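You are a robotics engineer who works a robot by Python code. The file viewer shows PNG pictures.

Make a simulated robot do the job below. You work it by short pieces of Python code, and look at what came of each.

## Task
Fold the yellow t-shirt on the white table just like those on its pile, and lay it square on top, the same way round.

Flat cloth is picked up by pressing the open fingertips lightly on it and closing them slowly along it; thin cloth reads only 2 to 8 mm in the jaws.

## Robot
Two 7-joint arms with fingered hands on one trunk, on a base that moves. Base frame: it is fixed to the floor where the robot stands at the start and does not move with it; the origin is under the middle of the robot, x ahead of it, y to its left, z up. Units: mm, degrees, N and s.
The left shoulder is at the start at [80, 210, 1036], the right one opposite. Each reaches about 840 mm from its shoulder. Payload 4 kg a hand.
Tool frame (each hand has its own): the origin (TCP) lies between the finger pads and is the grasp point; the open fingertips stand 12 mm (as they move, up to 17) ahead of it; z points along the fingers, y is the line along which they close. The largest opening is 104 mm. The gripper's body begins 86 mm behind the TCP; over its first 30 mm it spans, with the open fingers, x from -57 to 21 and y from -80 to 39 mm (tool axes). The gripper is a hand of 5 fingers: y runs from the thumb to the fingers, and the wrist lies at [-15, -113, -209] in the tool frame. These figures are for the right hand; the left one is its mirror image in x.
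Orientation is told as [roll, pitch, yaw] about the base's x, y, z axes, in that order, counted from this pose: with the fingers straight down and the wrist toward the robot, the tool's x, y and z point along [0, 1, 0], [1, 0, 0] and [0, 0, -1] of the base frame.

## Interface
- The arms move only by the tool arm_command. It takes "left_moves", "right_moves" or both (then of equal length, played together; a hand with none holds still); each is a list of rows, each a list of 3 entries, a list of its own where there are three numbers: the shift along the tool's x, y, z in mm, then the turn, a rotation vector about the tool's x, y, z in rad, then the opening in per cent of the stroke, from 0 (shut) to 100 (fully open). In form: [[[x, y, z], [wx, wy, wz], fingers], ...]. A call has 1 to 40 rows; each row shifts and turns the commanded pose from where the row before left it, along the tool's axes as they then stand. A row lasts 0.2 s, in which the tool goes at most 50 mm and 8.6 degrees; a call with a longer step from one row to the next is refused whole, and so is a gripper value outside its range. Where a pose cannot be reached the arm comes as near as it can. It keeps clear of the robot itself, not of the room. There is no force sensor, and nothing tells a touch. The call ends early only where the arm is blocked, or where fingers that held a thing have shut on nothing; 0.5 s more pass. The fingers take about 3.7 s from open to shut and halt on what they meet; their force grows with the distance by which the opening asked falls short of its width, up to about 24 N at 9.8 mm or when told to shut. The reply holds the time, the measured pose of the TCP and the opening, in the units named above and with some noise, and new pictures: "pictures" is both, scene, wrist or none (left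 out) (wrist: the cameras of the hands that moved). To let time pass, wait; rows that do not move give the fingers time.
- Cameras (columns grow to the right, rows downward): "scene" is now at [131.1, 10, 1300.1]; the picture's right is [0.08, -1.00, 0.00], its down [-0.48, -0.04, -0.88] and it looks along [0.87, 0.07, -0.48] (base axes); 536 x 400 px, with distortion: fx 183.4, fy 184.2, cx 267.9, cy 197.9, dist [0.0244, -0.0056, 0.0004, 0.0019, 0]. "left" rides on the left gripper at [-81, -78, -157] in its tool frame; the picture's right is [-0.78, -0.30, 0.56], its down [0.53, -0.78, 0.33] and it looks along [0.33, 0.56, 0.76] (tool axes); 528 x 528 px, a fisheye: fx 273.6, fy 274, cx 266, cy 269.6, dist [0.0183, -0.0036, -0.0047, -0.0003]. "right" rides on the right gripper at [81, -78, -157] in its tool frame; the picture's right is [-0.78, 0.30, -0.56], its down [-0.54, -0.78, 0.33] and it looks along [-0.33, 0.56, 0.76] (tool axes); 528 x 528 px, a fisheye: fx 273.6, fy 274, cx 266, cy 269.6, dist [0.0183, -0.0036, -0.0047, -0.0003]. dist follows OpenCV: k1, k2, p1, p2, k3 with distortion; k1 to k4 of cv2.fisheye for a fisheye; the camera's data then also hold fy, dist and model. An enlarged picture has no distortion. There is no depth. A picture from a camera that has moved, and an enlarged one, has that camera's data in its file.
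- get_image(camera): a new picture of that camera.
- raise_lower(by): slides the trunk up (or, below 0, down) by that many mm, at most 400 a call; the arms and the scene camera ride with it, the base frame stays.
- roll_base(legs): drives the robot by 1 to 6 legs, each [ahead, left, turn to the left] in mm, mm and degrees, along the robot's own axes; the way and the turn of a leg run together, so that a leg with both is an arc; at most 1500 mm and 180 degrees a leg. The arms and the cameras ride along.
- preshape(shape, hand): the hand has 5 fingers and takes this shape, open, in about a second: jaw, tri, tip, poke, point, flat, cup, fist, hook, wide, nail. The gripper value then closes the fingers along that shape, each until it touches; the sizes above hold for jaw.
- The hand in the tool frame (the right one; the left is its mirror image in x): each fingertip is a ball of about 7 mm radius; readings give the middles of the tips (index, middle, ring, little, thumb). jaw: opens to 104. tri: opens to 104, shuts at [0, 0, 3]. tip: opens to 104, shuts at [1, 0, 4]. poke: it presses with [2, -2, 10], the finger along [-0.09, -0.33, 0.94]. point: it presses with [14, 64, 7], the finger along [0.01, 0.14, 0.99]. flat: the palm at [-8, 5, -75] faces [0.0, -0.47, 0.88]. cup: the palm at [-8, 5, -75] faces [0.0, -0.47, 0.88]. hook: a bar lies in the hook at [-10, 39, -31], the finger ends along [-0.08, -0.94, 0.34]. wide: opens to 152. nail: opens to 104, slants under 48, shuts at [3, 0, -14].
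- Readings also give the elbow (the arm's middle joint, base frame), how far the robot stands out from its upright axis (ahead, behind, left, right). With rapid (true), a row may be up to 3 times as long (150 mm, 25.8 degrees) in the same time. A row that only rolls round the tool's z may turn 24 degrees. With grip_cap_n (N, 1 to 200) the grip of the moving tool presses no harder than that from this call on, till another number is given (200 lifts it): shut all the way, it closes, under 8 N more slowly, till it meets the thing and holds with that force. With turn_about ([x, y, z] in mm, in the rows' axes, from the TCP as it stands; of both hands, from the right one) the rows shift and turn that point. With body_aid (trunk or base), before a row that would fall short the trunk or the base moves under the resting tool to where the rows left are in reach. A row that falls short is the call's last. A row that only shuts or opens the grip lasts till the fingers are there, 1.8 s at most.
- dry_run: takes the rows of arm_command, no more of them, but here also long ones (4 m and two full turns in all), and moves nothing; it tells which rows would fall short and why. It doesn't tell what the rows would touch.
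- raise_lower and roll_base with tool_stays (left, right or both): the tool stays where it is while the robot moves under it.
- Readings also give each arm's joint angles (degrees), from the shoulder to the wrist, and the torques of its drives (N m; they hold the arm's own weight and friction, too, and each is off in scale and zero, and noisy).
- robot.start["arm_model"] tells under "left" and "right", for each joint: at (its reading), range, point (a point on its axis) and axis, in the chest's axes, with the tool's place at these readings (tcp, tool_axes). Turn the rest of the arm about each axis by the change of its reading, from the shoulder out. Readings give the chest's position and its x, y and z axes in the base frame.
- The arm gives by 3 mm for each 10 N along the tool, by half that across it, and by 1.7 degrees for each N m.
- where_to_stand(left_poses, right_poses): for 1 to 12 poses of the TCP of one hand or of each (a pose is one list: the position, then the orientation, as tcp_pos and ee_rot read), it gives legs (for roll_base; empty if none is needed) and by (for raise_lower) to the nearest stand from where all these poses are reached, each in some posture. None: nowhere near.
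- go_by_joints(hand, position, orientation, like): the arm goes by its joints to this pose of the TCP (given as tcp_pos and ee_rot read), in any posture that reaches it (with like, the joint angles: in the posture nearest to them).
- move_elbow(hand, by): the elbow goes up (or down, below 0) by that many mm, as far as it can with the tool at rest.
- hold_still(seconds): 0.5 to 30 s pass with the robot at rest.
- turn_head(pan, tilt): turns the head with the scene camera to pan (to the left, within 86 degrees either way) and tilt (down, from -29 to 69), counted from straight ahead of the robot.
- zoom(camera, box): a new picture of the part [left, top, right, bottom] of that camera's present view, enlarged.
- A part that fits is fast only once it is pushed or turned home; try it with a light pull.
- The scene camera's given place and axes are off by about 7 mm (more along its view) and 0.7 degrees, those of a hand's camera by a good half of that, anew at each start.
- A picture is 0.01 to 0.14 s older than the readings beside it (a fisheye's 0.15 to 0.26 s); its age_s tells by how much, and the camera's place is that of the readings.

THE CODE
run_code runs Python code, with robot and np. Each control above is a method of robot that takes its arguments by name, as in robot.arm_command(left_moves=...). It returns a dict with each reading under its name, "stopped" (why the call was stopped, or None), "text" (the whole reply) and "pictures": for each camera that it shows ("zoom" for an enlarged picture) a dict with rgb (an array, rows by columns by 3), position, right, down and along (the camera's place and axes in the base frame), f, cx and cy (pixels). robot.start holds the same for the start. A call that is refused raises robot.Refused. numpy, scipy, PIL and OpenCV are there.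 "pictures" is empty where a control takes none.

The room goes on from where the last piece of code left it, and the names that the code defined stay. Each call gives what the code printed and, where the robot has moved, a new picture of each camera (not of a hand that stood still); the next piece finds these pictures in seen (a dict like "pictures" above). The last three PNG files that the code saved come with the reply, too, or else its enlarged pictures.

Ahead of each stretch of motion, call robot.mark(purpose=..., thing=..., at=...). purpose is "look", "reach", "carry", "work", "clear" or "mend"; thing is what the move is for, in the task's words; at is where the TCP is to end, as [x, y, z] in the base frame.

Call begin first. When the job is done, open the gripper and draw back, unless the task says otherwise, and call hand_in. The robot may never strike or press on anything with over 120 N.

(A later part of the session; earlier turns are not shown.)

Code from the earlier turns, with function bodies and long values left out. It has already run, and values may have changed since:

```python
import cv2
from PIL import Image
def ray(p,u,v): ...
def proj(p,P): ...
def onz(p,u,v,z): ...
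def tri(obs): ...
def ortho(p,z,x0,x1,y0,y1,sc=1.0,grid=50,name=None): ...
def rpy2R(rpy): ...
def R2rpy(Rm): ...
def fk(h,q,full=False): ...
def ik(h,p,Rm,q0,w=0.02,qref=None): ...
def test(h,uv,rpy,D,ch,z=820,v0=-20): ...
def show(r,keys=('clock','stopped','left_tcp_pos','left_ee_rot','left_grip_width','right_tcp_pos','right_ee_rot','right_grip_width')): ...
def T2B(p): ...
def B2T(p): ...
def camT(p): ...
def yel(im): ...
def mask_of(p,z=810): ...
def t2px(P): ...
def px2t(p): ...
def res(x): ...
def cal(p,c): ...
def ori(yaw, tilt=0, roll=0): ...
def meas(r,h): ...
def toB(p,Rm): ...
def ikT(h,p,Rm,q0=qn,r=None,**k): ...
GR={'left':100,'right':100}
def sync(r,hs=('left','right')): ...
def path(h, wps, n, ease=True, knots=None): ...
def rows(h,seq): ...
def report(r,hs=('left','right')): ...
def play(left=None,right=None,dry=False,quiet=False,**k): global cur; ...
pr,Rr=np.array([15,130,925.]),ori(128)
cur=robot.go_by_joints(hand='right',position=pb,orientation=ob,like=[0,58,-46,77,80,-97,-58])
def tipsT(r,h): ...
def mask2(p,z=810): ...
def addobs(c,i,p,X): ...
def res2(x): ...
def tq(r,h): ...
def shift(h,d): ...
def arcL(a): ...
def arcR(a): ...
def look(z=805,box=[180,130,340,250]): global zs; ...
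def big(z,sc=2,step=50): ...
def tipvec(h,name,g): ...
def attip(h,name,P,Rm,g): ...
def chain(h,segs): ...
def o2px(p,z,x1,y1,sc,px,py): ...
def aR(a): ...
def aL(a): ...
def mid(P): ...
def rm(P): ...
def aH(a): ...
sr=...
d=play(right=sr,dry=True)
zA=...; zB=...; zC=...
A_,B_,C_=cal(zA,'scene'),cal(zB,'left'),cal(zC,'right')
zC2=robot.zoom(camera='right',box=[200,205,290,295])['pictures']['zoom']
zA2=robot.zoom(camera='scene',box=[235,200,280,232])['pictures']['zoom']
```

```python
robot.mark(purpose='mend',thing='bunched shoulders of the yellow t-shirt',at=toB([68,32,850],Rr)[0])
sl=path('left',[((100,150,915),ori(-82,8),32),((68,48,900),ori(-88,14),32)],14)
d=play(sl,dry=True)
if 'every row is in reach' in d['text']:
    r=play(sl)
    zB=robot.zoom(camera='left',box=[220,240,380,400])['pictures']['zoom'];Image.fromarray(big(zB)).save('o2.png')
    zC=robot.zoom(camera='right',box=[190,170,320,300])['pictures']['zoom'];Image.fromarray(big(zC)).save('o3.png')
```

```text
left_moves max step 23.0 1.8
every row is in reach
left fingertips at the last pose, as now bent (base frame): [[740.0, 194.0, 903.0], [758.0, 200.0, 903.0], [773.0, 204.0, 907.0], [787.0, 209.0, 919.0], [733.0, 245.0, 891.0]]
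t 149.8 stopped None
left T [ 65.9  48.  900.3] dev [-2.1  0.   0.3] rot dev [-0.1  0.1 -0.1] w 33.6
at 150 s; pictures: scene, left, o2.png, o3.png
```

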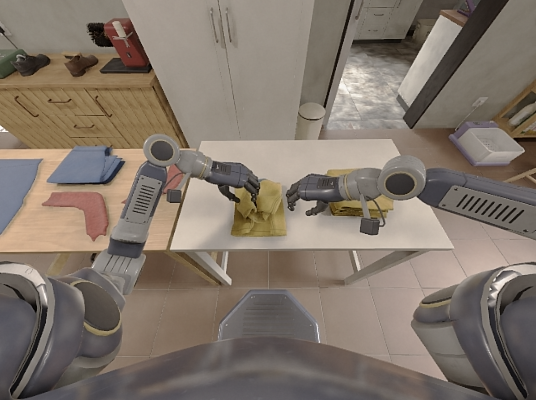

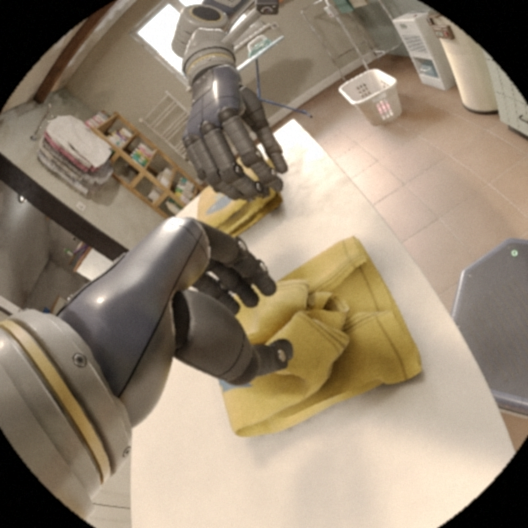

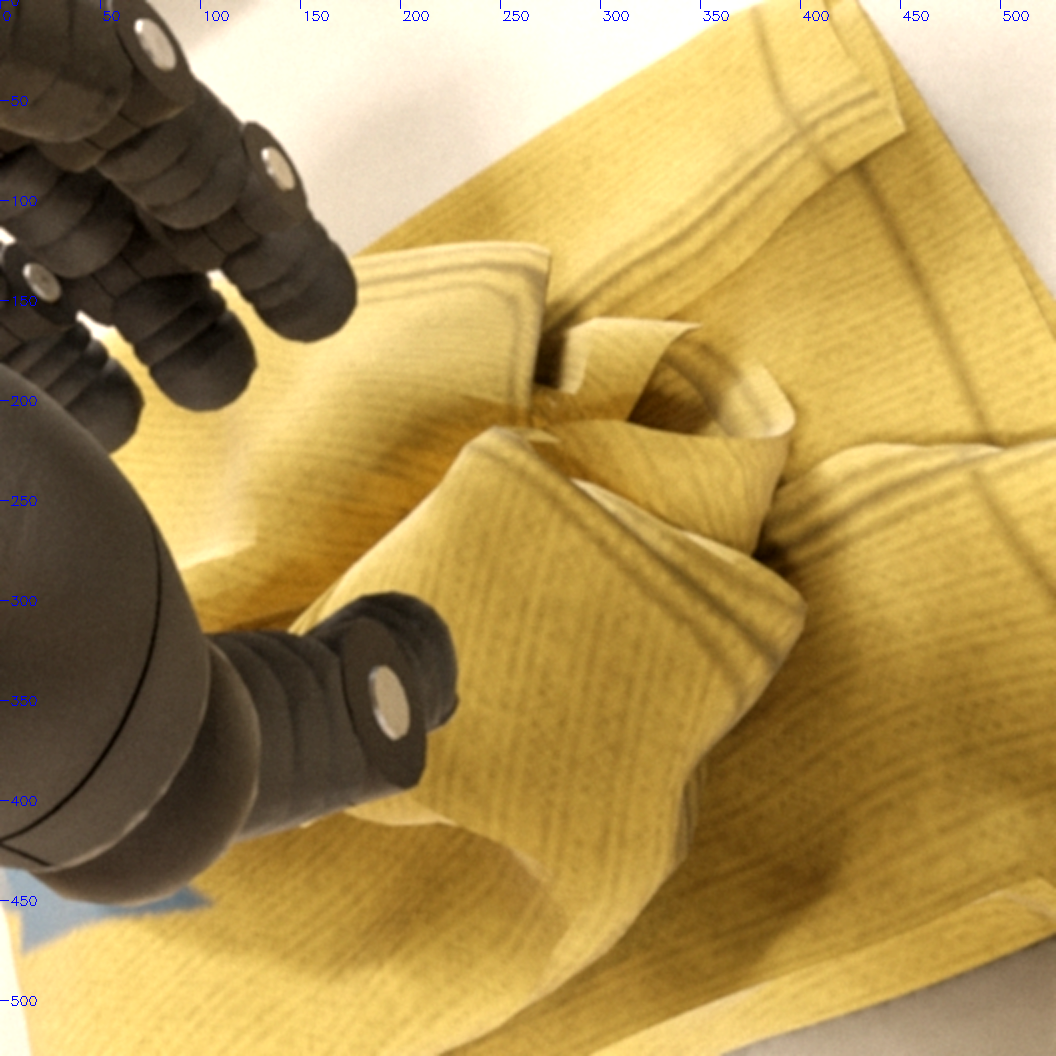

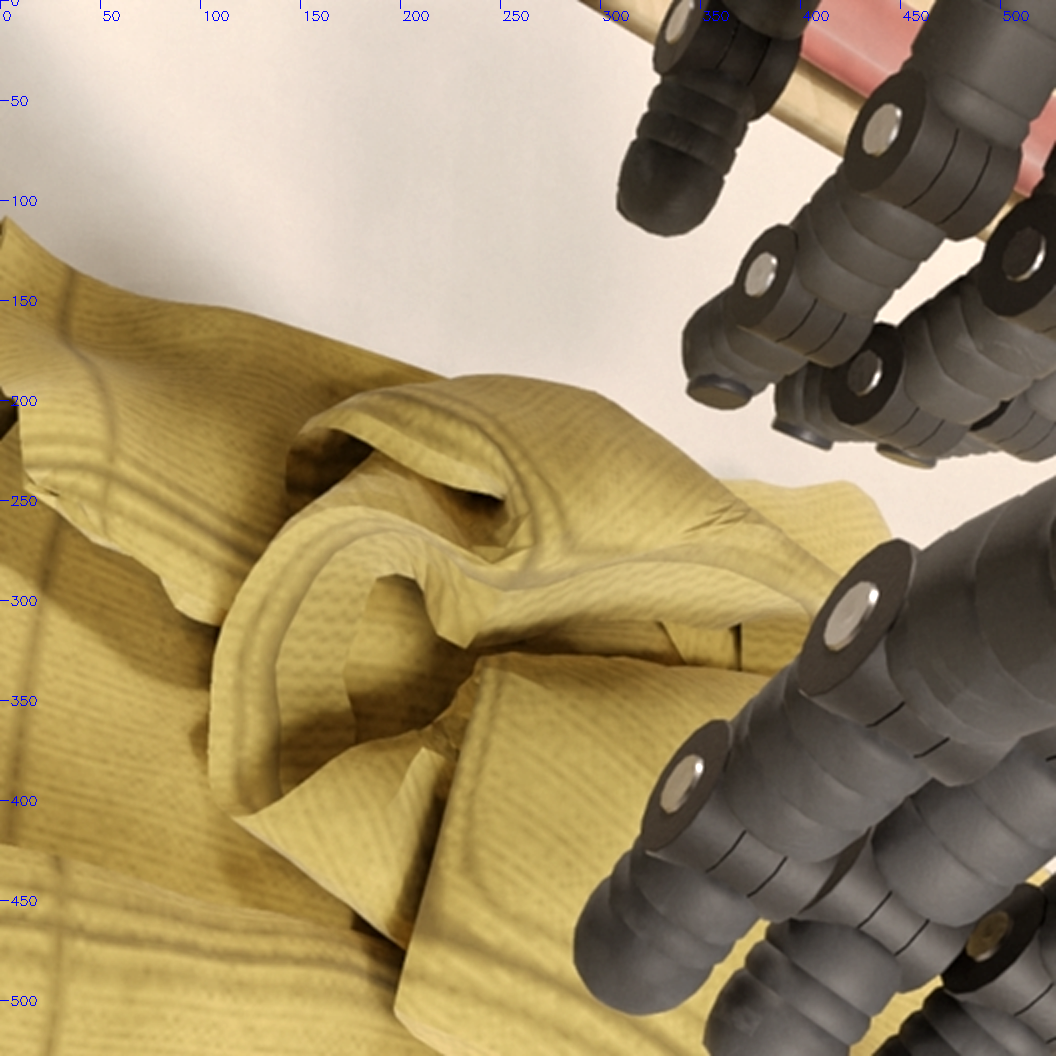

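```python
B_,C_=cal(zB,'left'),cal(zC,'right');A2=cal(zA2,'scene')
for n,a,b,c in [('R corner',(468,185),(275,125),(197,505)),('R seam bend',(420,147),(257,152),(237,445)),('R sh inner',(265,133),(263,215),(240,328)),('L low corner',(132,238),(403,305),(150,215)),('L seam top',(232,100),(243,216),(262,255)),('wedge tip',(358,272),(350,162),(116,408)),('L edge bit',(205,120),(287,240),(251,248)),('L neck',(257,157),None,(232,323))]:
    print(n,tri([(P,*q) for P,q in((A2,a),(B_,b),(C_,c)) if q]))
def sweep(cams,x0,x1,y0,y1,zs_,sc=1.0,win=9):
    best=None
    S_=[]
    for z in zs_:
        ims=[]
        for p in cams:
            g=ortho(p,z,x0,x1,y0,y1,sc,0).astype(np.float32);m=(g[...,0]-g[...,2]>35).astype(np.float32)
            g=np.log(g[...,1]+8);mu=cv2.GaussianBlur(g,(0,0),win/2);d_=g-mu
            ims.append((d_,m))
        acc=0;wt=0
        for i in range(len(ims)):
            for j in range(i+1,len(ims)):
                a,ma=ims[i];b,mb=ims[j];G=lambda x:cv2.GaussianBlur(x,(0,0),win/2)
                w=G(ma*mb)**4
                acc=acc+w*G(a*b)/np.sqrt(G(a*a)*G(b*b)+1e-7);wt=wt+w
        S_.append(acc/(wt+0.5))
    S_=np.array(S_);return np.array(zs_)[S_.argmax(0)],S_.max(0)
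def blur(p,s_):
    q=dict(p);q['rgb']=cv2.GaussianBlur(p['rgb'],(0,0),s_);return q
Hm,Cf=sweep([blur(cal(zA,'scene'),1),blur(B_,2),blur(C_,2)],-20,220,-90,120,np.arange(800,880,1.5),1.0,9)
vis=cv2.applyColorMap(np.clip((Hm-800)/75*255,0,255).astype(np.uint8),cv2.COLORMAP_TURBO)[...,::-1].copy();vis[Cf<0.3]=0
vis=cv2.resize(vis,None,fx=4,fy=4,interpolation=cv2.INTER_NEAREST)
Image.fromarray(np.hstack([vis,ortho(cal(zA,'scene'),840,-20,220,-90,120,4,25)])).save('o1.png')
for u in range(40,170,15): print(u,[int(Hm[220-u,120-v]) if Cf[220-u,120-v]>0.3 else 0 for v in range(80,-61,-10)])
```

```text
R corner (array([ 58.1, -40.1, 815.3]), [0.4, 0.8, 0.4])
R seam bend (array([ 64.4, -24.9, 826.6]), [1.7, 1.9, 1.8])
R sh inner (array([ 62.3,  13.4, 838.6]), [2.2, 1.4, 1.4])
L low corner (array([ 35. ,  52.4, 829.6]), [1.4, 1.4, 1.1])
L seam top (array([ 59.4,  24. , 859. ]), [1.3, 0.8, 1.9])
wedge tip (array([ 35.3, -10.2, 810.4]), [1.4, 2.2, 1.0])
L edge bit (array([ 56.1,  31.4, 852.4]), [2.1, 3.9, 1.8])
L neck (array([ 60.7,  17.7, 832.4]), [2.4, 2.4])
40 [0, 0, 0, 0, 828, 828, 816, 812, 809, 0, 864, 867, 809, 0, 0]
55 [819, 831, 0, 0, 0, 851, 0, 0, 819, 818, 812, 812, 807, 803, 0]
70 [824, 0, 0, 0, 0, 857, 848, 861, 827, 825, 819, 812, 821, 821, 800]
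85 [0, 0, 0, 0, 842, 0, 0, 833, 813, 806, 0, 0, 0, 822, 0]
100 [0, 0, 843, 0, 845, 834, 834, 0, 0, 0, 0, 0, 0, 0, 0]
115 [0, 0, 0, 845, 0, 0, 0, 0, 0, 0, 0, 0, 0, 0, 0]
130 [0, 0, 0, 0, 0, 0, 0, 0, 0, 0, 0, 0, 0, 0, 0]
145 [0, 0, 0, 818, 0, 0, 0, 0, 0, 0, 0, 0, 0, 0, 0]
160 [0, 0, 0, 0, 0, 0, 0, 0, 0, 0, 0, 0, 0, 0, 800]
at 150 s; pictures: o1.png
```

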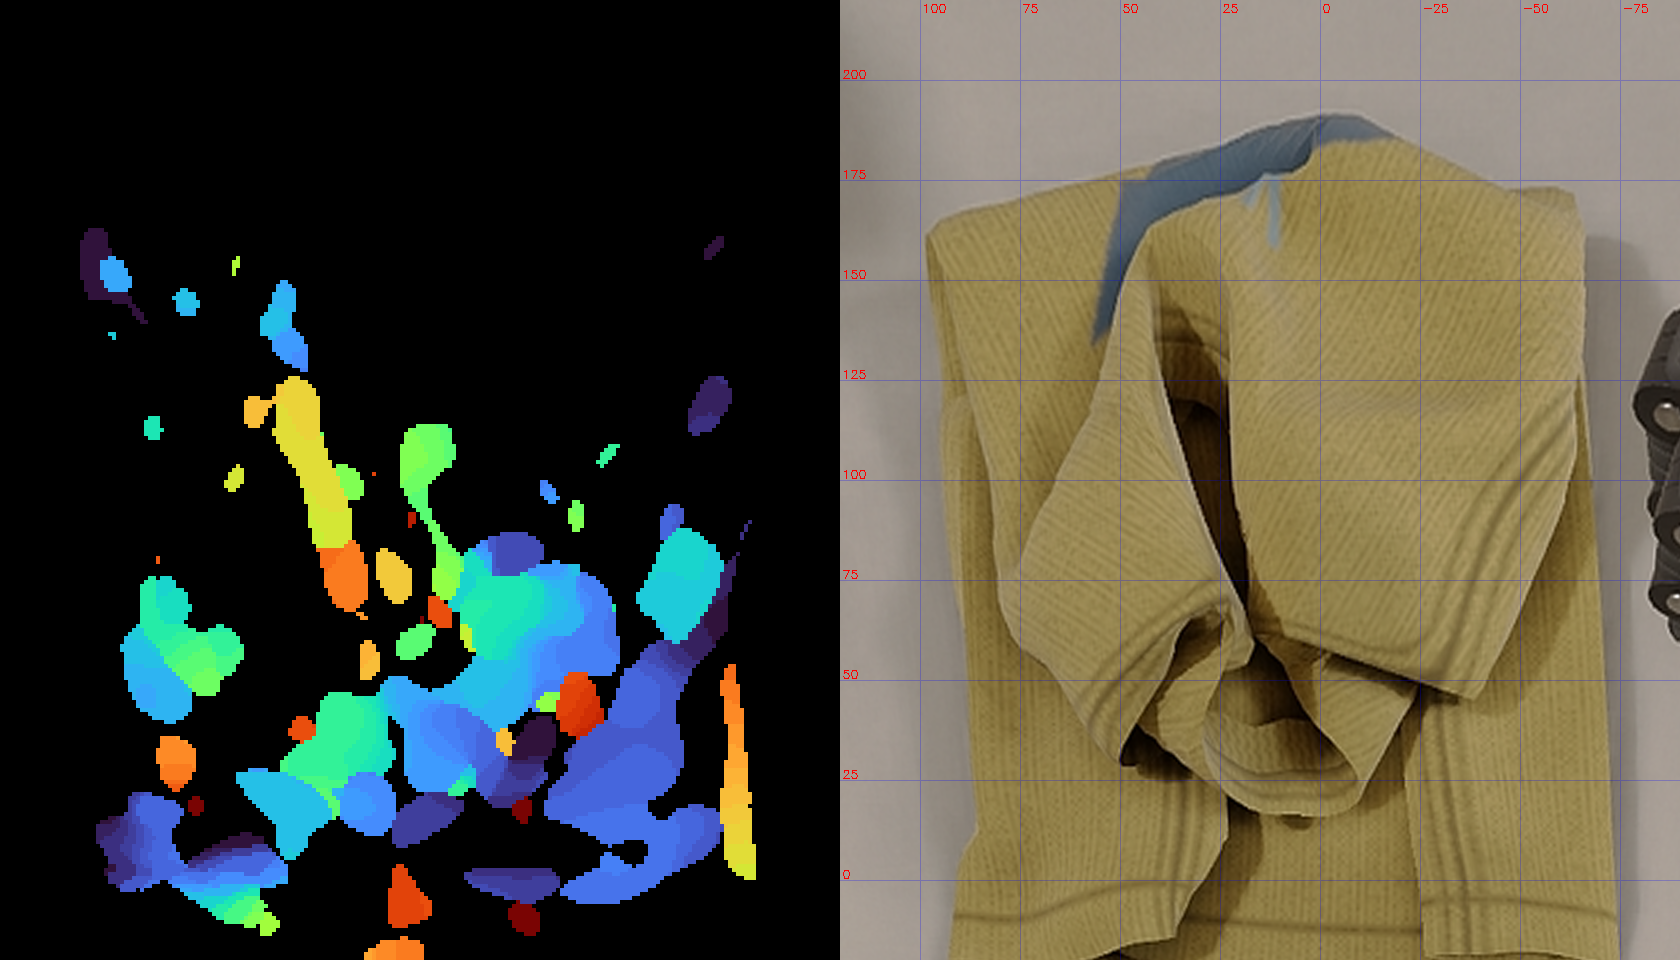

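```python
Rg=ori(-78,8)
sl=path('left',[((71,32,868),Rg,24),((71,31,848),Rg,24)],9)
r=play(sl);print(tipsT(r,'left').round(1))
zC=robot.zoom(camera='right',box=[200,180,320,300])['pictures']['zoom']
sl=path('left',[((71,34,848),Rg,0)],8,ease=False);sl+=[sl[-1]]*4
r=play(sl,grip_cap_n=7);print(r['left_fingertips'])
zC2=robot.zoom(camera='right',box=[200,180,320,300])['pictures']['zoom']
zB=robot.zoom(camera='left',box=[220,240,360,380])['pictures']['zoom']
Image.fromarray(np.hstack([zC['rgb'],zC2['rgb'],zB['rgb']])).save('o1.png')
```

```text
t 151.9 stopped None
left T [ 68.8  30.3 848.1] dev [-2.2 -0.7  0.1] rot dev [ 0.1 -0.1 -0.1] w 26.0
[[ 67.   10.2 846.7]
 [ 83.6  13.1 846.8]
 [ 98.6  15.9 850.6]
 [114.7  17.9 862.8]
 [ 65.   49.8 842.3]]
t 155.6 stopped None
left T [ 69.1  34.1 848.7] dev [-1.9  0.1  0.7] rot dev [ 0.  -0.1 -0.2] w 4.4
[[-6.4, 7.3, 3.3], [10.6, 6.4, 2.6], [27.3, 5.8, -0.1], [42.9, 6.9, -11.7], [-1.1, -4.2, 0.6]]
at 156 s; pictures: scene, left, o1.png
```

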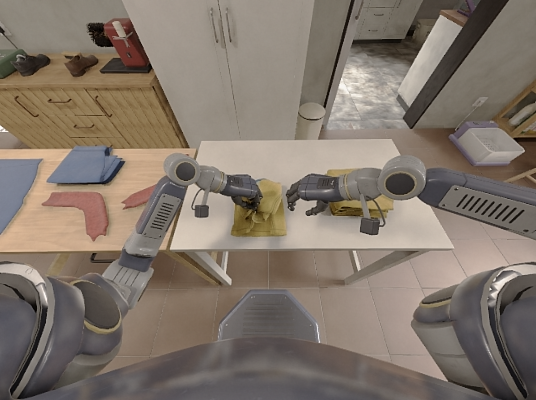

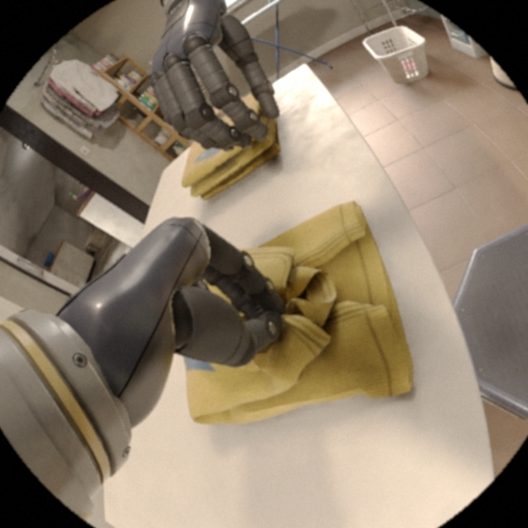

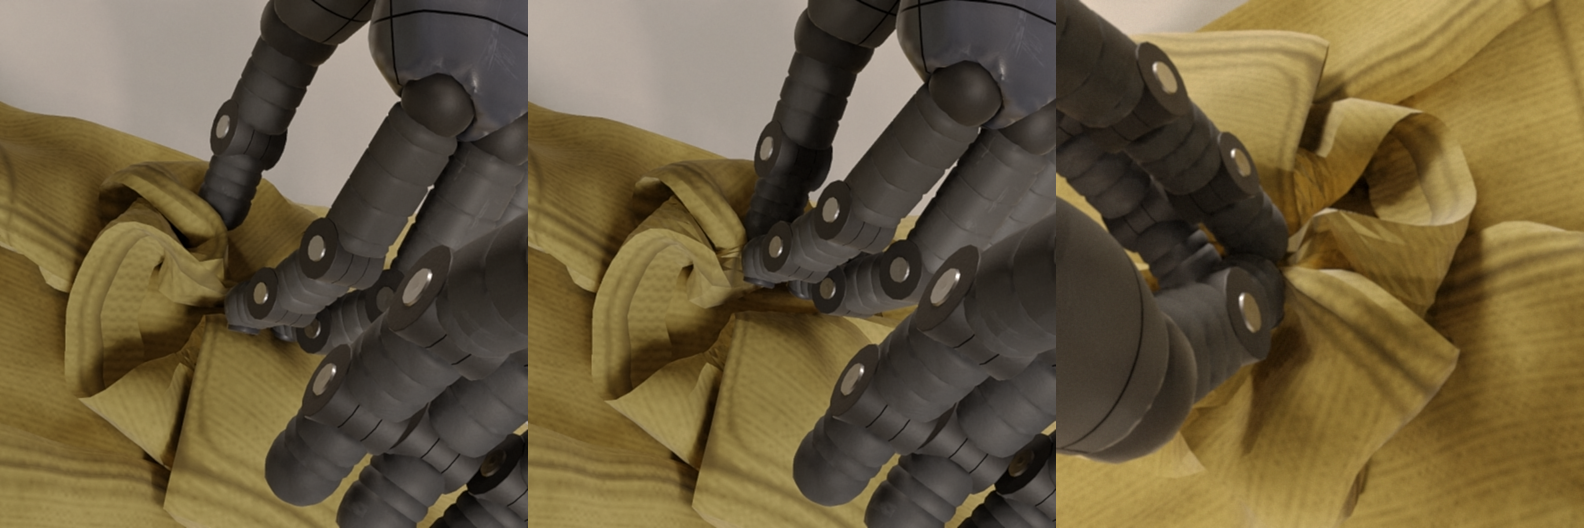

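```python
sl=path('left',[((64,48,862),ori(-80,14),0),((48,80,866),ori(-86,26),0)],9)
r=play(sl);print(r['left_fingertips'])
zA=robot.zoom(camera='scene',box=[215,168,311,240])['pictures']['zoom'];Image.fromarray(big(zA)).save('o1.png')
zB=robot.zoom(camera='left',box=[220,230,380,390])['pictures']['zoom'];Image.fromarray(big(zB)).save('o2.png')
zC=robot.zoom(camera='right',box=[180,170,320,310])['pictures']['zoom'];Image.fromarray(big(zC)).save('o3.png')
```

```text
t 161.8 stopped stopped in row 9 (left hand): the held thing left the tool; the commanded pose is now the measured one
left T [ 48.2  76.9 867.1] dev [ 0.2 -3.1  1.1] rot dev [ 1.3 -0.1  0.8] w 0.0
clock: 161.8
left_tcp_pos: [715.8, 245.7, 867.1]
left_ee_rot: [0.2, -24.7, -72.4]
left_grip_width: 0.0
left_shape: jaw
left_fingertips: [[-6.1, 5.1, 3.9], [11.0, 1.6, 4.7], [26.1, 2.1, 0.0], [41.9, 3.2, -12.2], [-0.1, -6.6, 4.0]]
left_joint angles: [61.2, 26.0, -58.9, 104.2, 84.5, -92.9, -62.2]
left_joint torques: [-0.6, 5.66, 2.79, 5.2, 1.08, 0.73, -0.1]
left_elbow: [409.0, 411.0, 862.0]
right_tcp_pos: [730.6, 55.8, 911.2]
right_ee_rot: [0.4, -12.0, 83.0]
right_grip_width: 30.2
right_shape: jaw
right_fingertips: [[5.1, 23.1, 4.5], [-11.5, 23.0, 4.1], [-28.1, 22.9, 0.7], [-42.2, 24.7, -11.9], [-0.7, -23.5, 3.1]]
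right_joint angles: [69.1, 90.0, -101.5, 123.9, 104.1, -34.2, -27.0]
right_joint torques: [-0.61, 8.78, 4.62, 0.12, 0.17, 0.99, 0.01]
right_elbow: [634.0, -382.0, 1141.0]
left joints allow a turn about the tool's z of: [150.0, -90.0]
trunk travel left (down, up): [-511.0, 329.0]
robot x, y, heading: [361.0, 65.8, 12.8]
stands out: [450.0, 270.0, 390.0, 560.0]
chest position: [362.0, 66.3, 1136.4]
chest axes: [[0.9755, 0.2199, -0.0019], [-0.2199, 0.9755, 0.0002], [0.0019, 0.0002, 1.0]]
head pan, tilt: [0.0, 55.9]
stopped in row 9 (left hand): the held thing left the tool; the commanded pose is now the measured one
[[-6.1, 5.1, 3.9], [11.0, 1.6, 4.7], [26.1, 2.1, 0.0], [41.9, 3.2, -12.2], [-0.1, -6.6, 4.0]]
at 163 s; pictures: scene, left, o1.png, o2.png, o3.png
```

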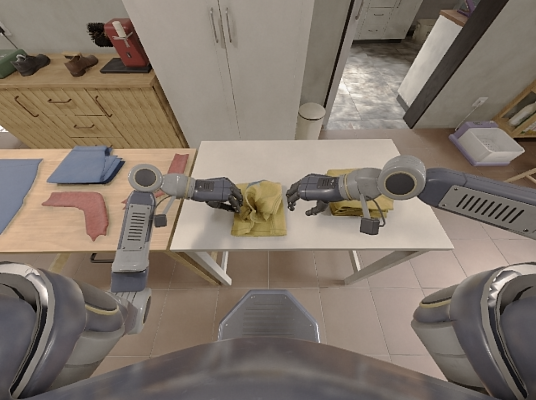

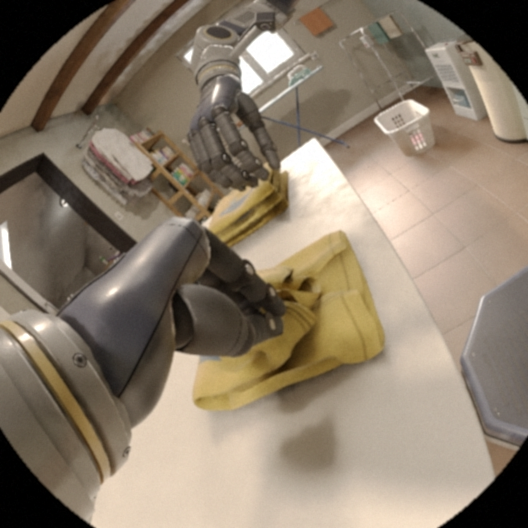

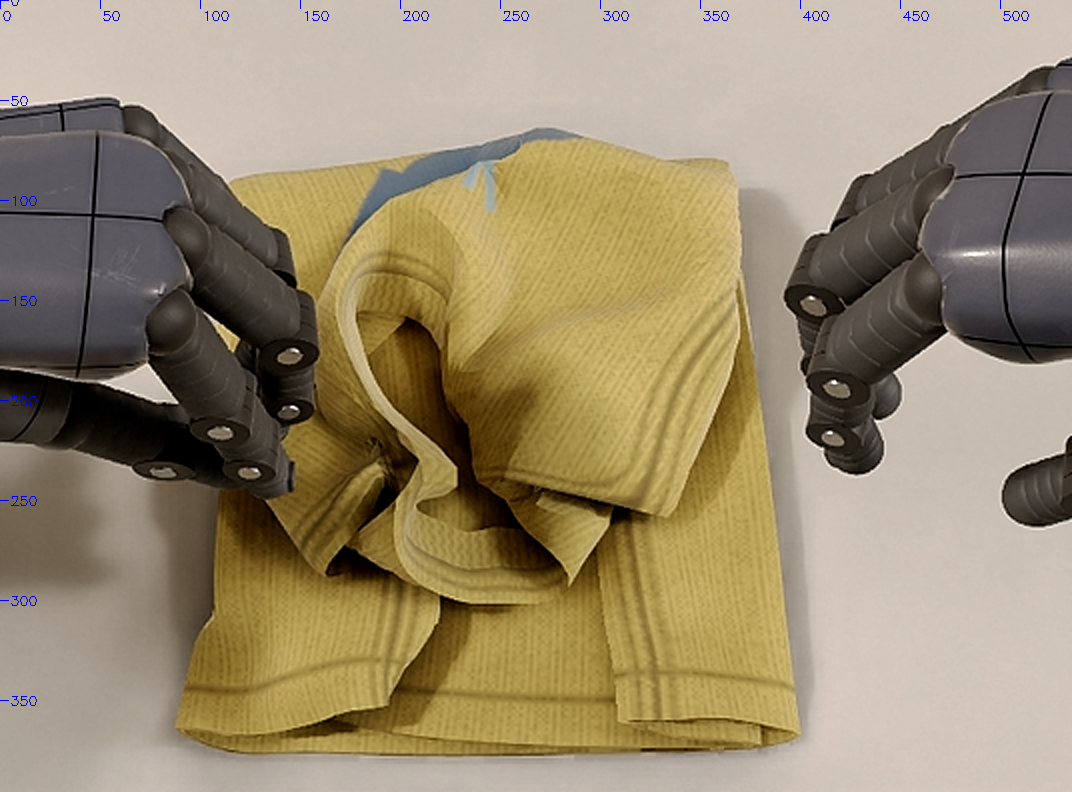

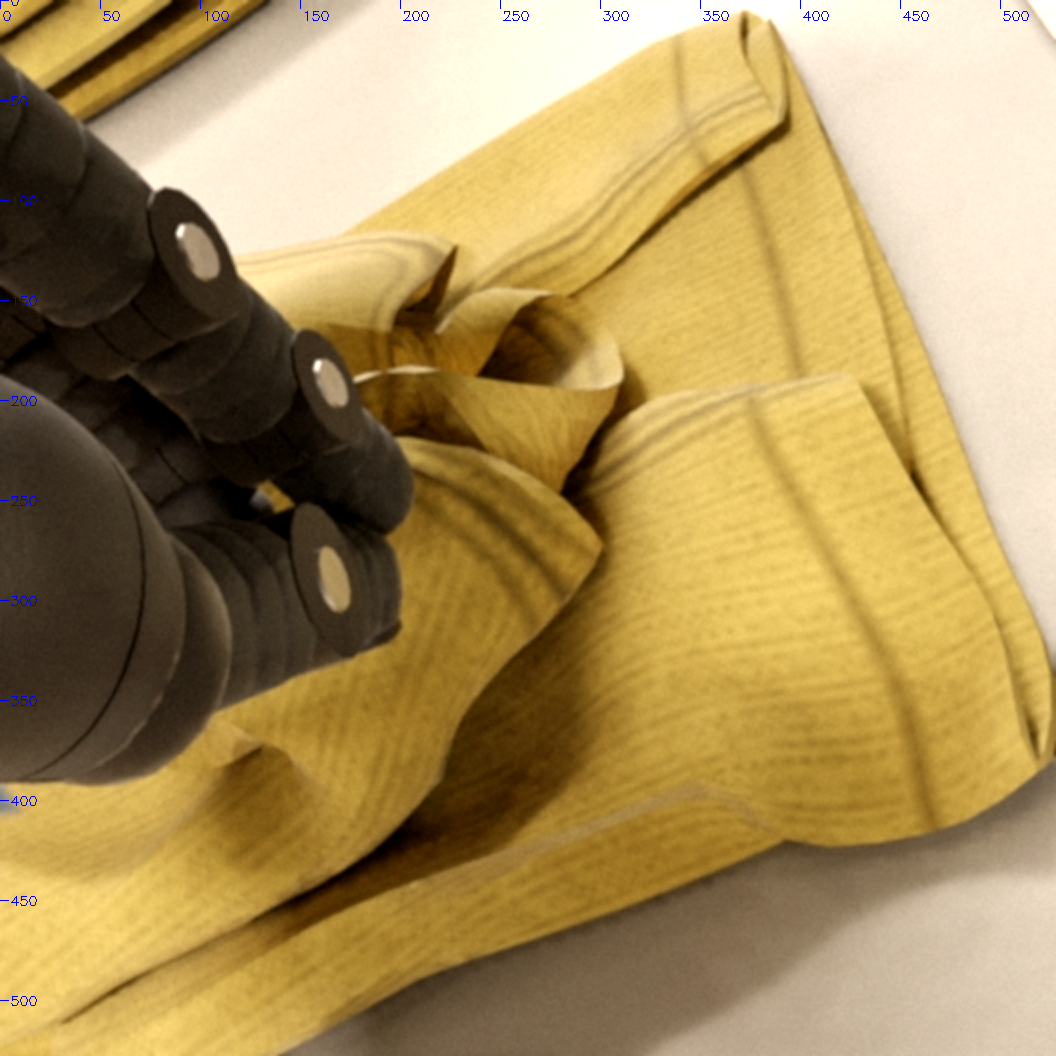

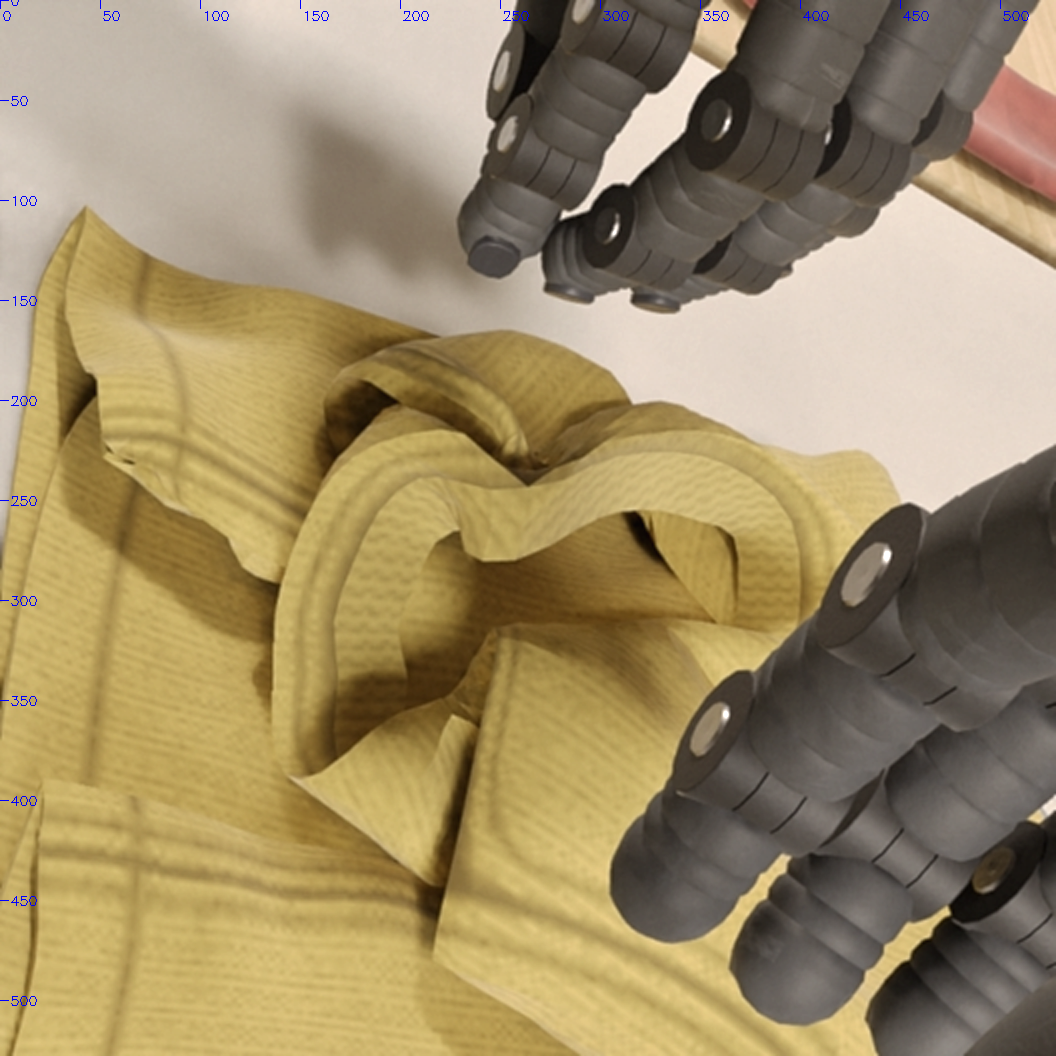

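```python
sync(cur,['left']);GR['left']=0
A_,B_,C_=cal(zA,'scene'),cal(zB,'left'),cal(zC,'right')
zA2=robot.zoom(camera='scene',box=[238,188,280,226])['pictures']['zoom'];A2=cal(zA2,'scene')
for n,a,b,c in [('L neck tip',(228,241),None,(240,280)),('wall at seam',(208,229),None,(262,243)),('valley',(190,228),None,(268,230)),('R inner',(240,240),(195,167),(250,315)),('L low corner',(166,286),(301,273),(165,196)),('front neck edge',(200,160),None,(366,270)),('inner fold',(201,160),None,(320,257)),('R corner',(335,258),(228,123),(217,477))]:
    print(n,tri([(P,*q) for P,q in((A_,a),(B_,b),(C_,c)) if q]))
def curve(PA,ptsA,PC,ptsC):
    ptsC=np.array(ptsC,float);t=np.linspace(0,len(ptsC)-1,150);sc_=np.stack([np.interp(t,range(len(ptsC)),ptsC[:,i]) for i in(0,1)],1)
    for a in ptsA: print(a,min((tri([(PA,*a),(PC,*c)]) for c in sc_),key=lambda x:x[1][0]))
curve(A_,[(205,225),(192,208),(180,188),(172,165)],C_,[(262,243),(290,233),(320,226),(350,228),(375,243)])
Image.fromarray(big(zA2)).save('o1.png')
```

```text
L neck tip (array([ 54.6,  19.8, 838.3]), [0.6, 0.6])
wall at seam (array([ 57.8,  30.9, 847.4]), [0.2, 0.2])
valley (array([ 61.9,  41.5, 844. ]), [1.1, 1.1])
R inner (array([ 56.3,   9.5, 837.8]), [3.4, 2.0, 2.9])
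L low corner (array([ 31.8,  56.4, 825.9]), [1.1, 1.5, 1.0])
front neck edge (array([104.3,  37.8, 848.4]), [0.6, 0.6])
inner fold (array([ 93.9,  38.2, 848.5]), [9.3, 9.3])
R corner (array([ 57.1, -42.7, 813.3]), [0.4, 0.7, 0.6])
(205, 225) (array([ 60.2,  32.6, 848.2]), [0.0, 0.0])
(192, 208) (array([ 70.9,  40.6, 849.2]), [0.1, 0.1])
(180, 188) (array([ 83.8,  48.2, 850.6]), [0.0, 0.0])
(172, 165) (array([100.7,  54.1, 849.5]), [0.0, 0.0])
at 165 s; pictures: o1.png
```

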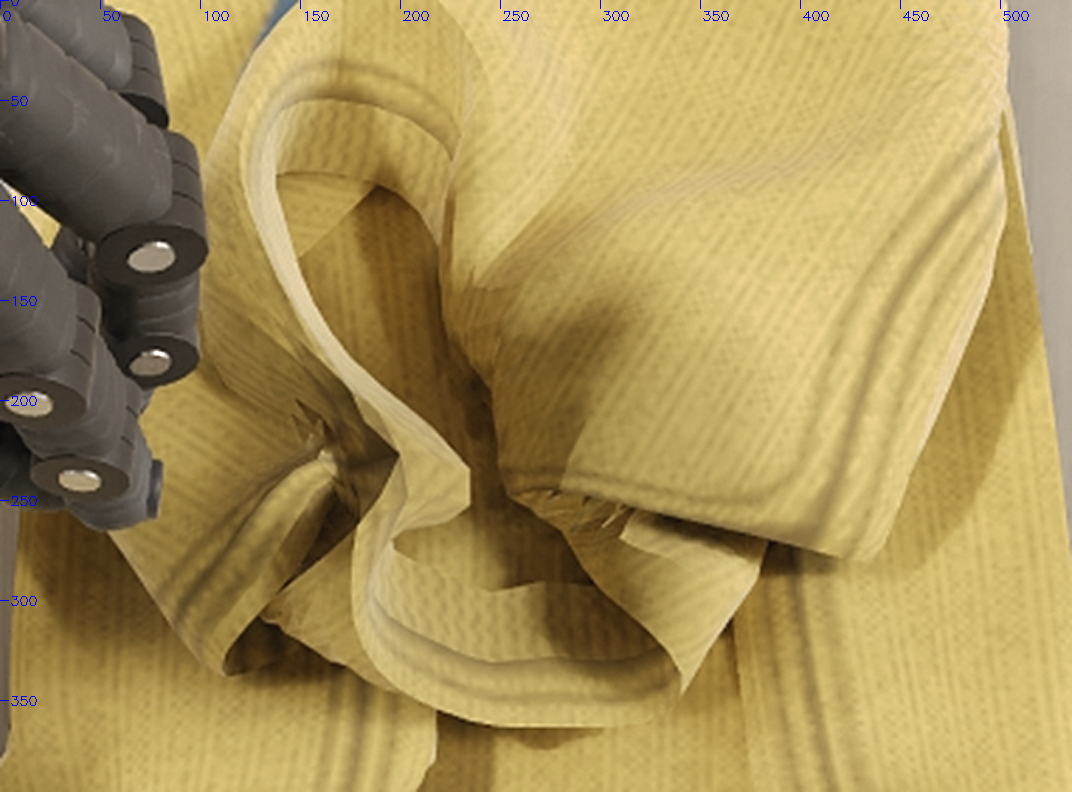

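```python
Rg=ori(-66,-18)
def li(P,g=50): return attip('left','index',P,Rg,g)
sl=path('left',[((58,62,884),ori(-76,2),30),li((73,18,866)),li((73,18,838)),li((72,22,826))],18)
d=play(sl,dry=True)
if 'every row is in reach' in d['text']:
    r=play(sl);print(tipsT(r,'left').round(1))
    zC=robot.zoom(camera='right',box=[190,170,320,300])['pictures']['zoom']
    zB=robot.zoom(camera='left',box=[215,235,375,395])['pictures']['zoom']
    Image.fromarray(np.hstack([zC['rgb'],zB['rgb']])).save('o1.png')
```

```text
left_moves max step 12.7 4.2
every row is in reach
left fingertips at the last pose, as now bent (base frame): [[734.0, 219.0, 833.0], [748.0, 231.0, 835.0], [762.0, 238.0, 839.0], [777.0, 243.0, 849.0], [735.0, 230.0, 838.0]]
t 171.5 stopped None
left T [ 65.3  52.1 839.6] dev [ 0.1  0.  -0. ] rot dev [-0.1  0.   0. ] w 50.8
[[ 71.5  22.7 825.6]
 [ 87.5  28.6 825.3]
 [103.8  35.4 830.2]
 [118.6  36.  840.3]
 [ 52.5  82.7 847. ]]
at 172 s; pictures: scene, left, o1.png
```

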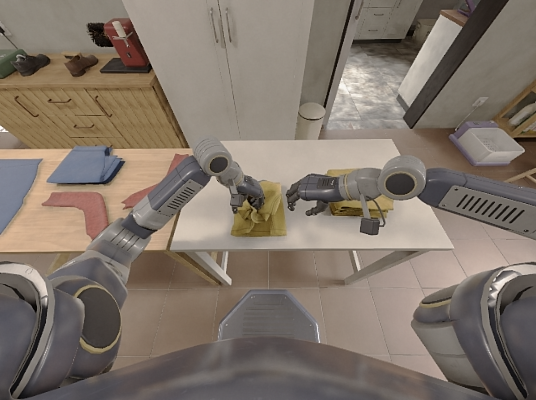

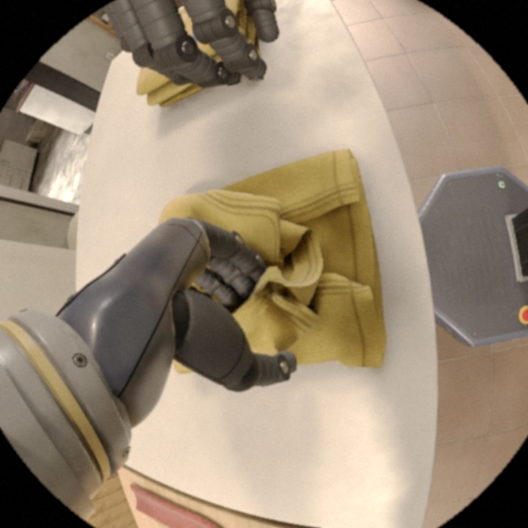

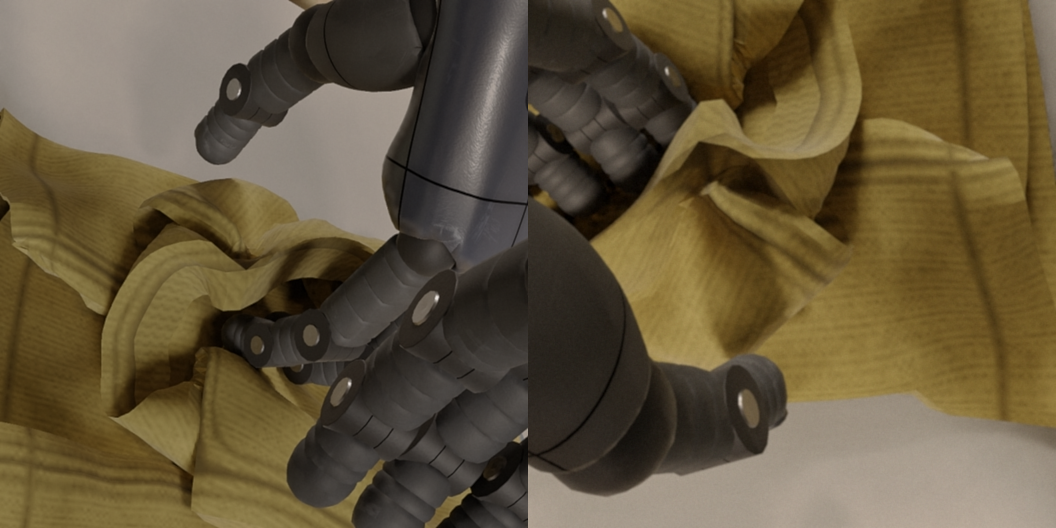

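```python
sl=path('left',[((62,50,840),ori(-66,-17),26),((61,45,836),ori(-68,-12),0)],12,ease=False,knots=[0,0.5,1]);sl+=[sl[-1]]*4
r=play(sl,grip_cap_n=7);print(r['left_fingertips'])
zC=robot.zoom(camera='right',box=[190,170,320,300])['pictures']['zoom']
zB=robot.zoom(camera='left',box=[215,235,375,395])['pictures']['zoom']
Image.fromarray(np.hstack([zC['rgb'],zB['rgb']])).save('o1.png')
```

```text
t 179.5 stopped None
left T [ 60.6  45.1 836.5] dev [-0.4  0.1  0.5] rot dev [-0.   0.1 -0.2] w 14.3
[[-5.9, 9.9, 2.8], [10.5, 12.8, 3.5], [26.8, 10.9, -0.3], [42.5, 12.4, -12.4], [-1.6, -5.7, -0.1]]
at 180 s; pictures: scene, left, o1.png
```

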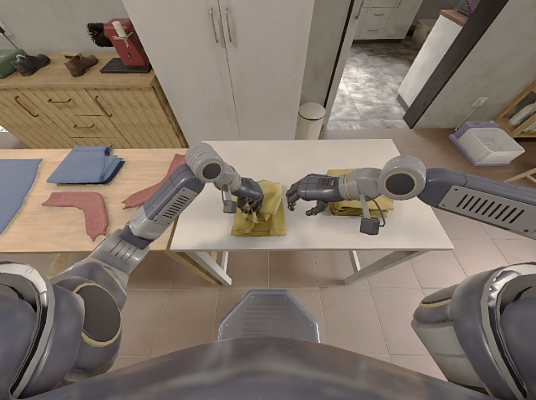

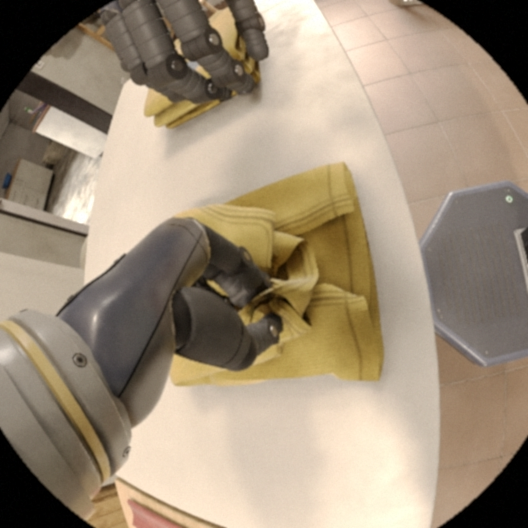

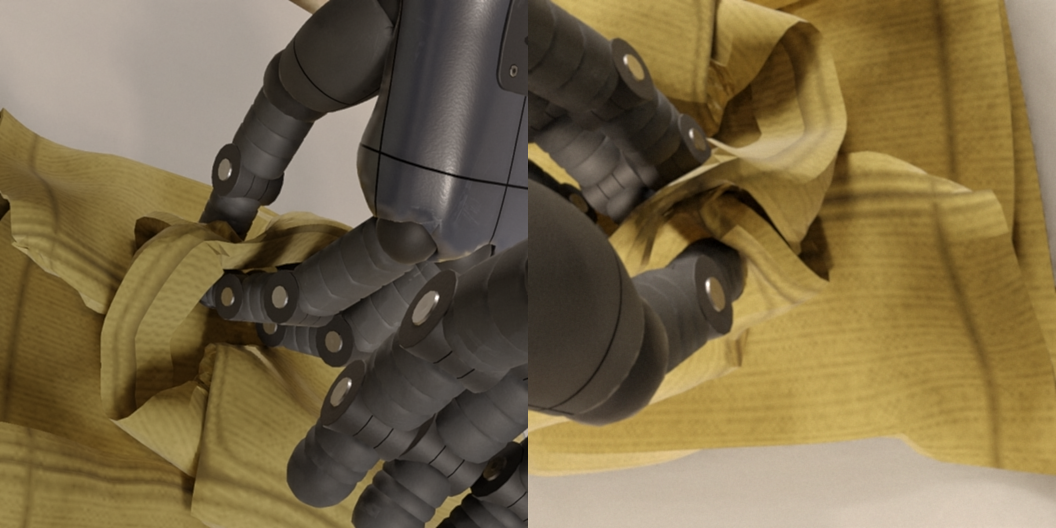

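```python
sl=path('left',[((56,60,852),ori(-74,2),0),((42,82,858),ori(-84,20),0)],9)
r=play(sl);print(r['left_fingertips'])
zA=robot.zoom(camera='scene',box=[215,168,311,240])['pictures']['zoom'];Image.fromarray(big(zA)).save('o1.png')
zB=robot.zoom(camera='left',box=[220,230,380,390])['pictures']['zoom'];Image.fromarray(big(zB)).save('o2.png')
zC=robot.zoom(camera='right',box=[170,160,320,310])['pictures']['zoom'];Image.fromarray(big(zC)).save('o3.png')
```

```text
t 182.7 stopped None
left T [ 41.8  81.9 858.4] dev [-0.2 -0.1  0.4] rot dev [-0.3 -0.1  0.2] w 11.1
[[-5.9, 9.9, 2.8], [11.0, 10.3, 2.9], [25.9, 7.2, 0.1], [41.5, 8.8, -12.4], [-1.2, -3.5, 0.2]]
at 183 s; pictures: scene, left, o1.png, o2.png, o3.png
```

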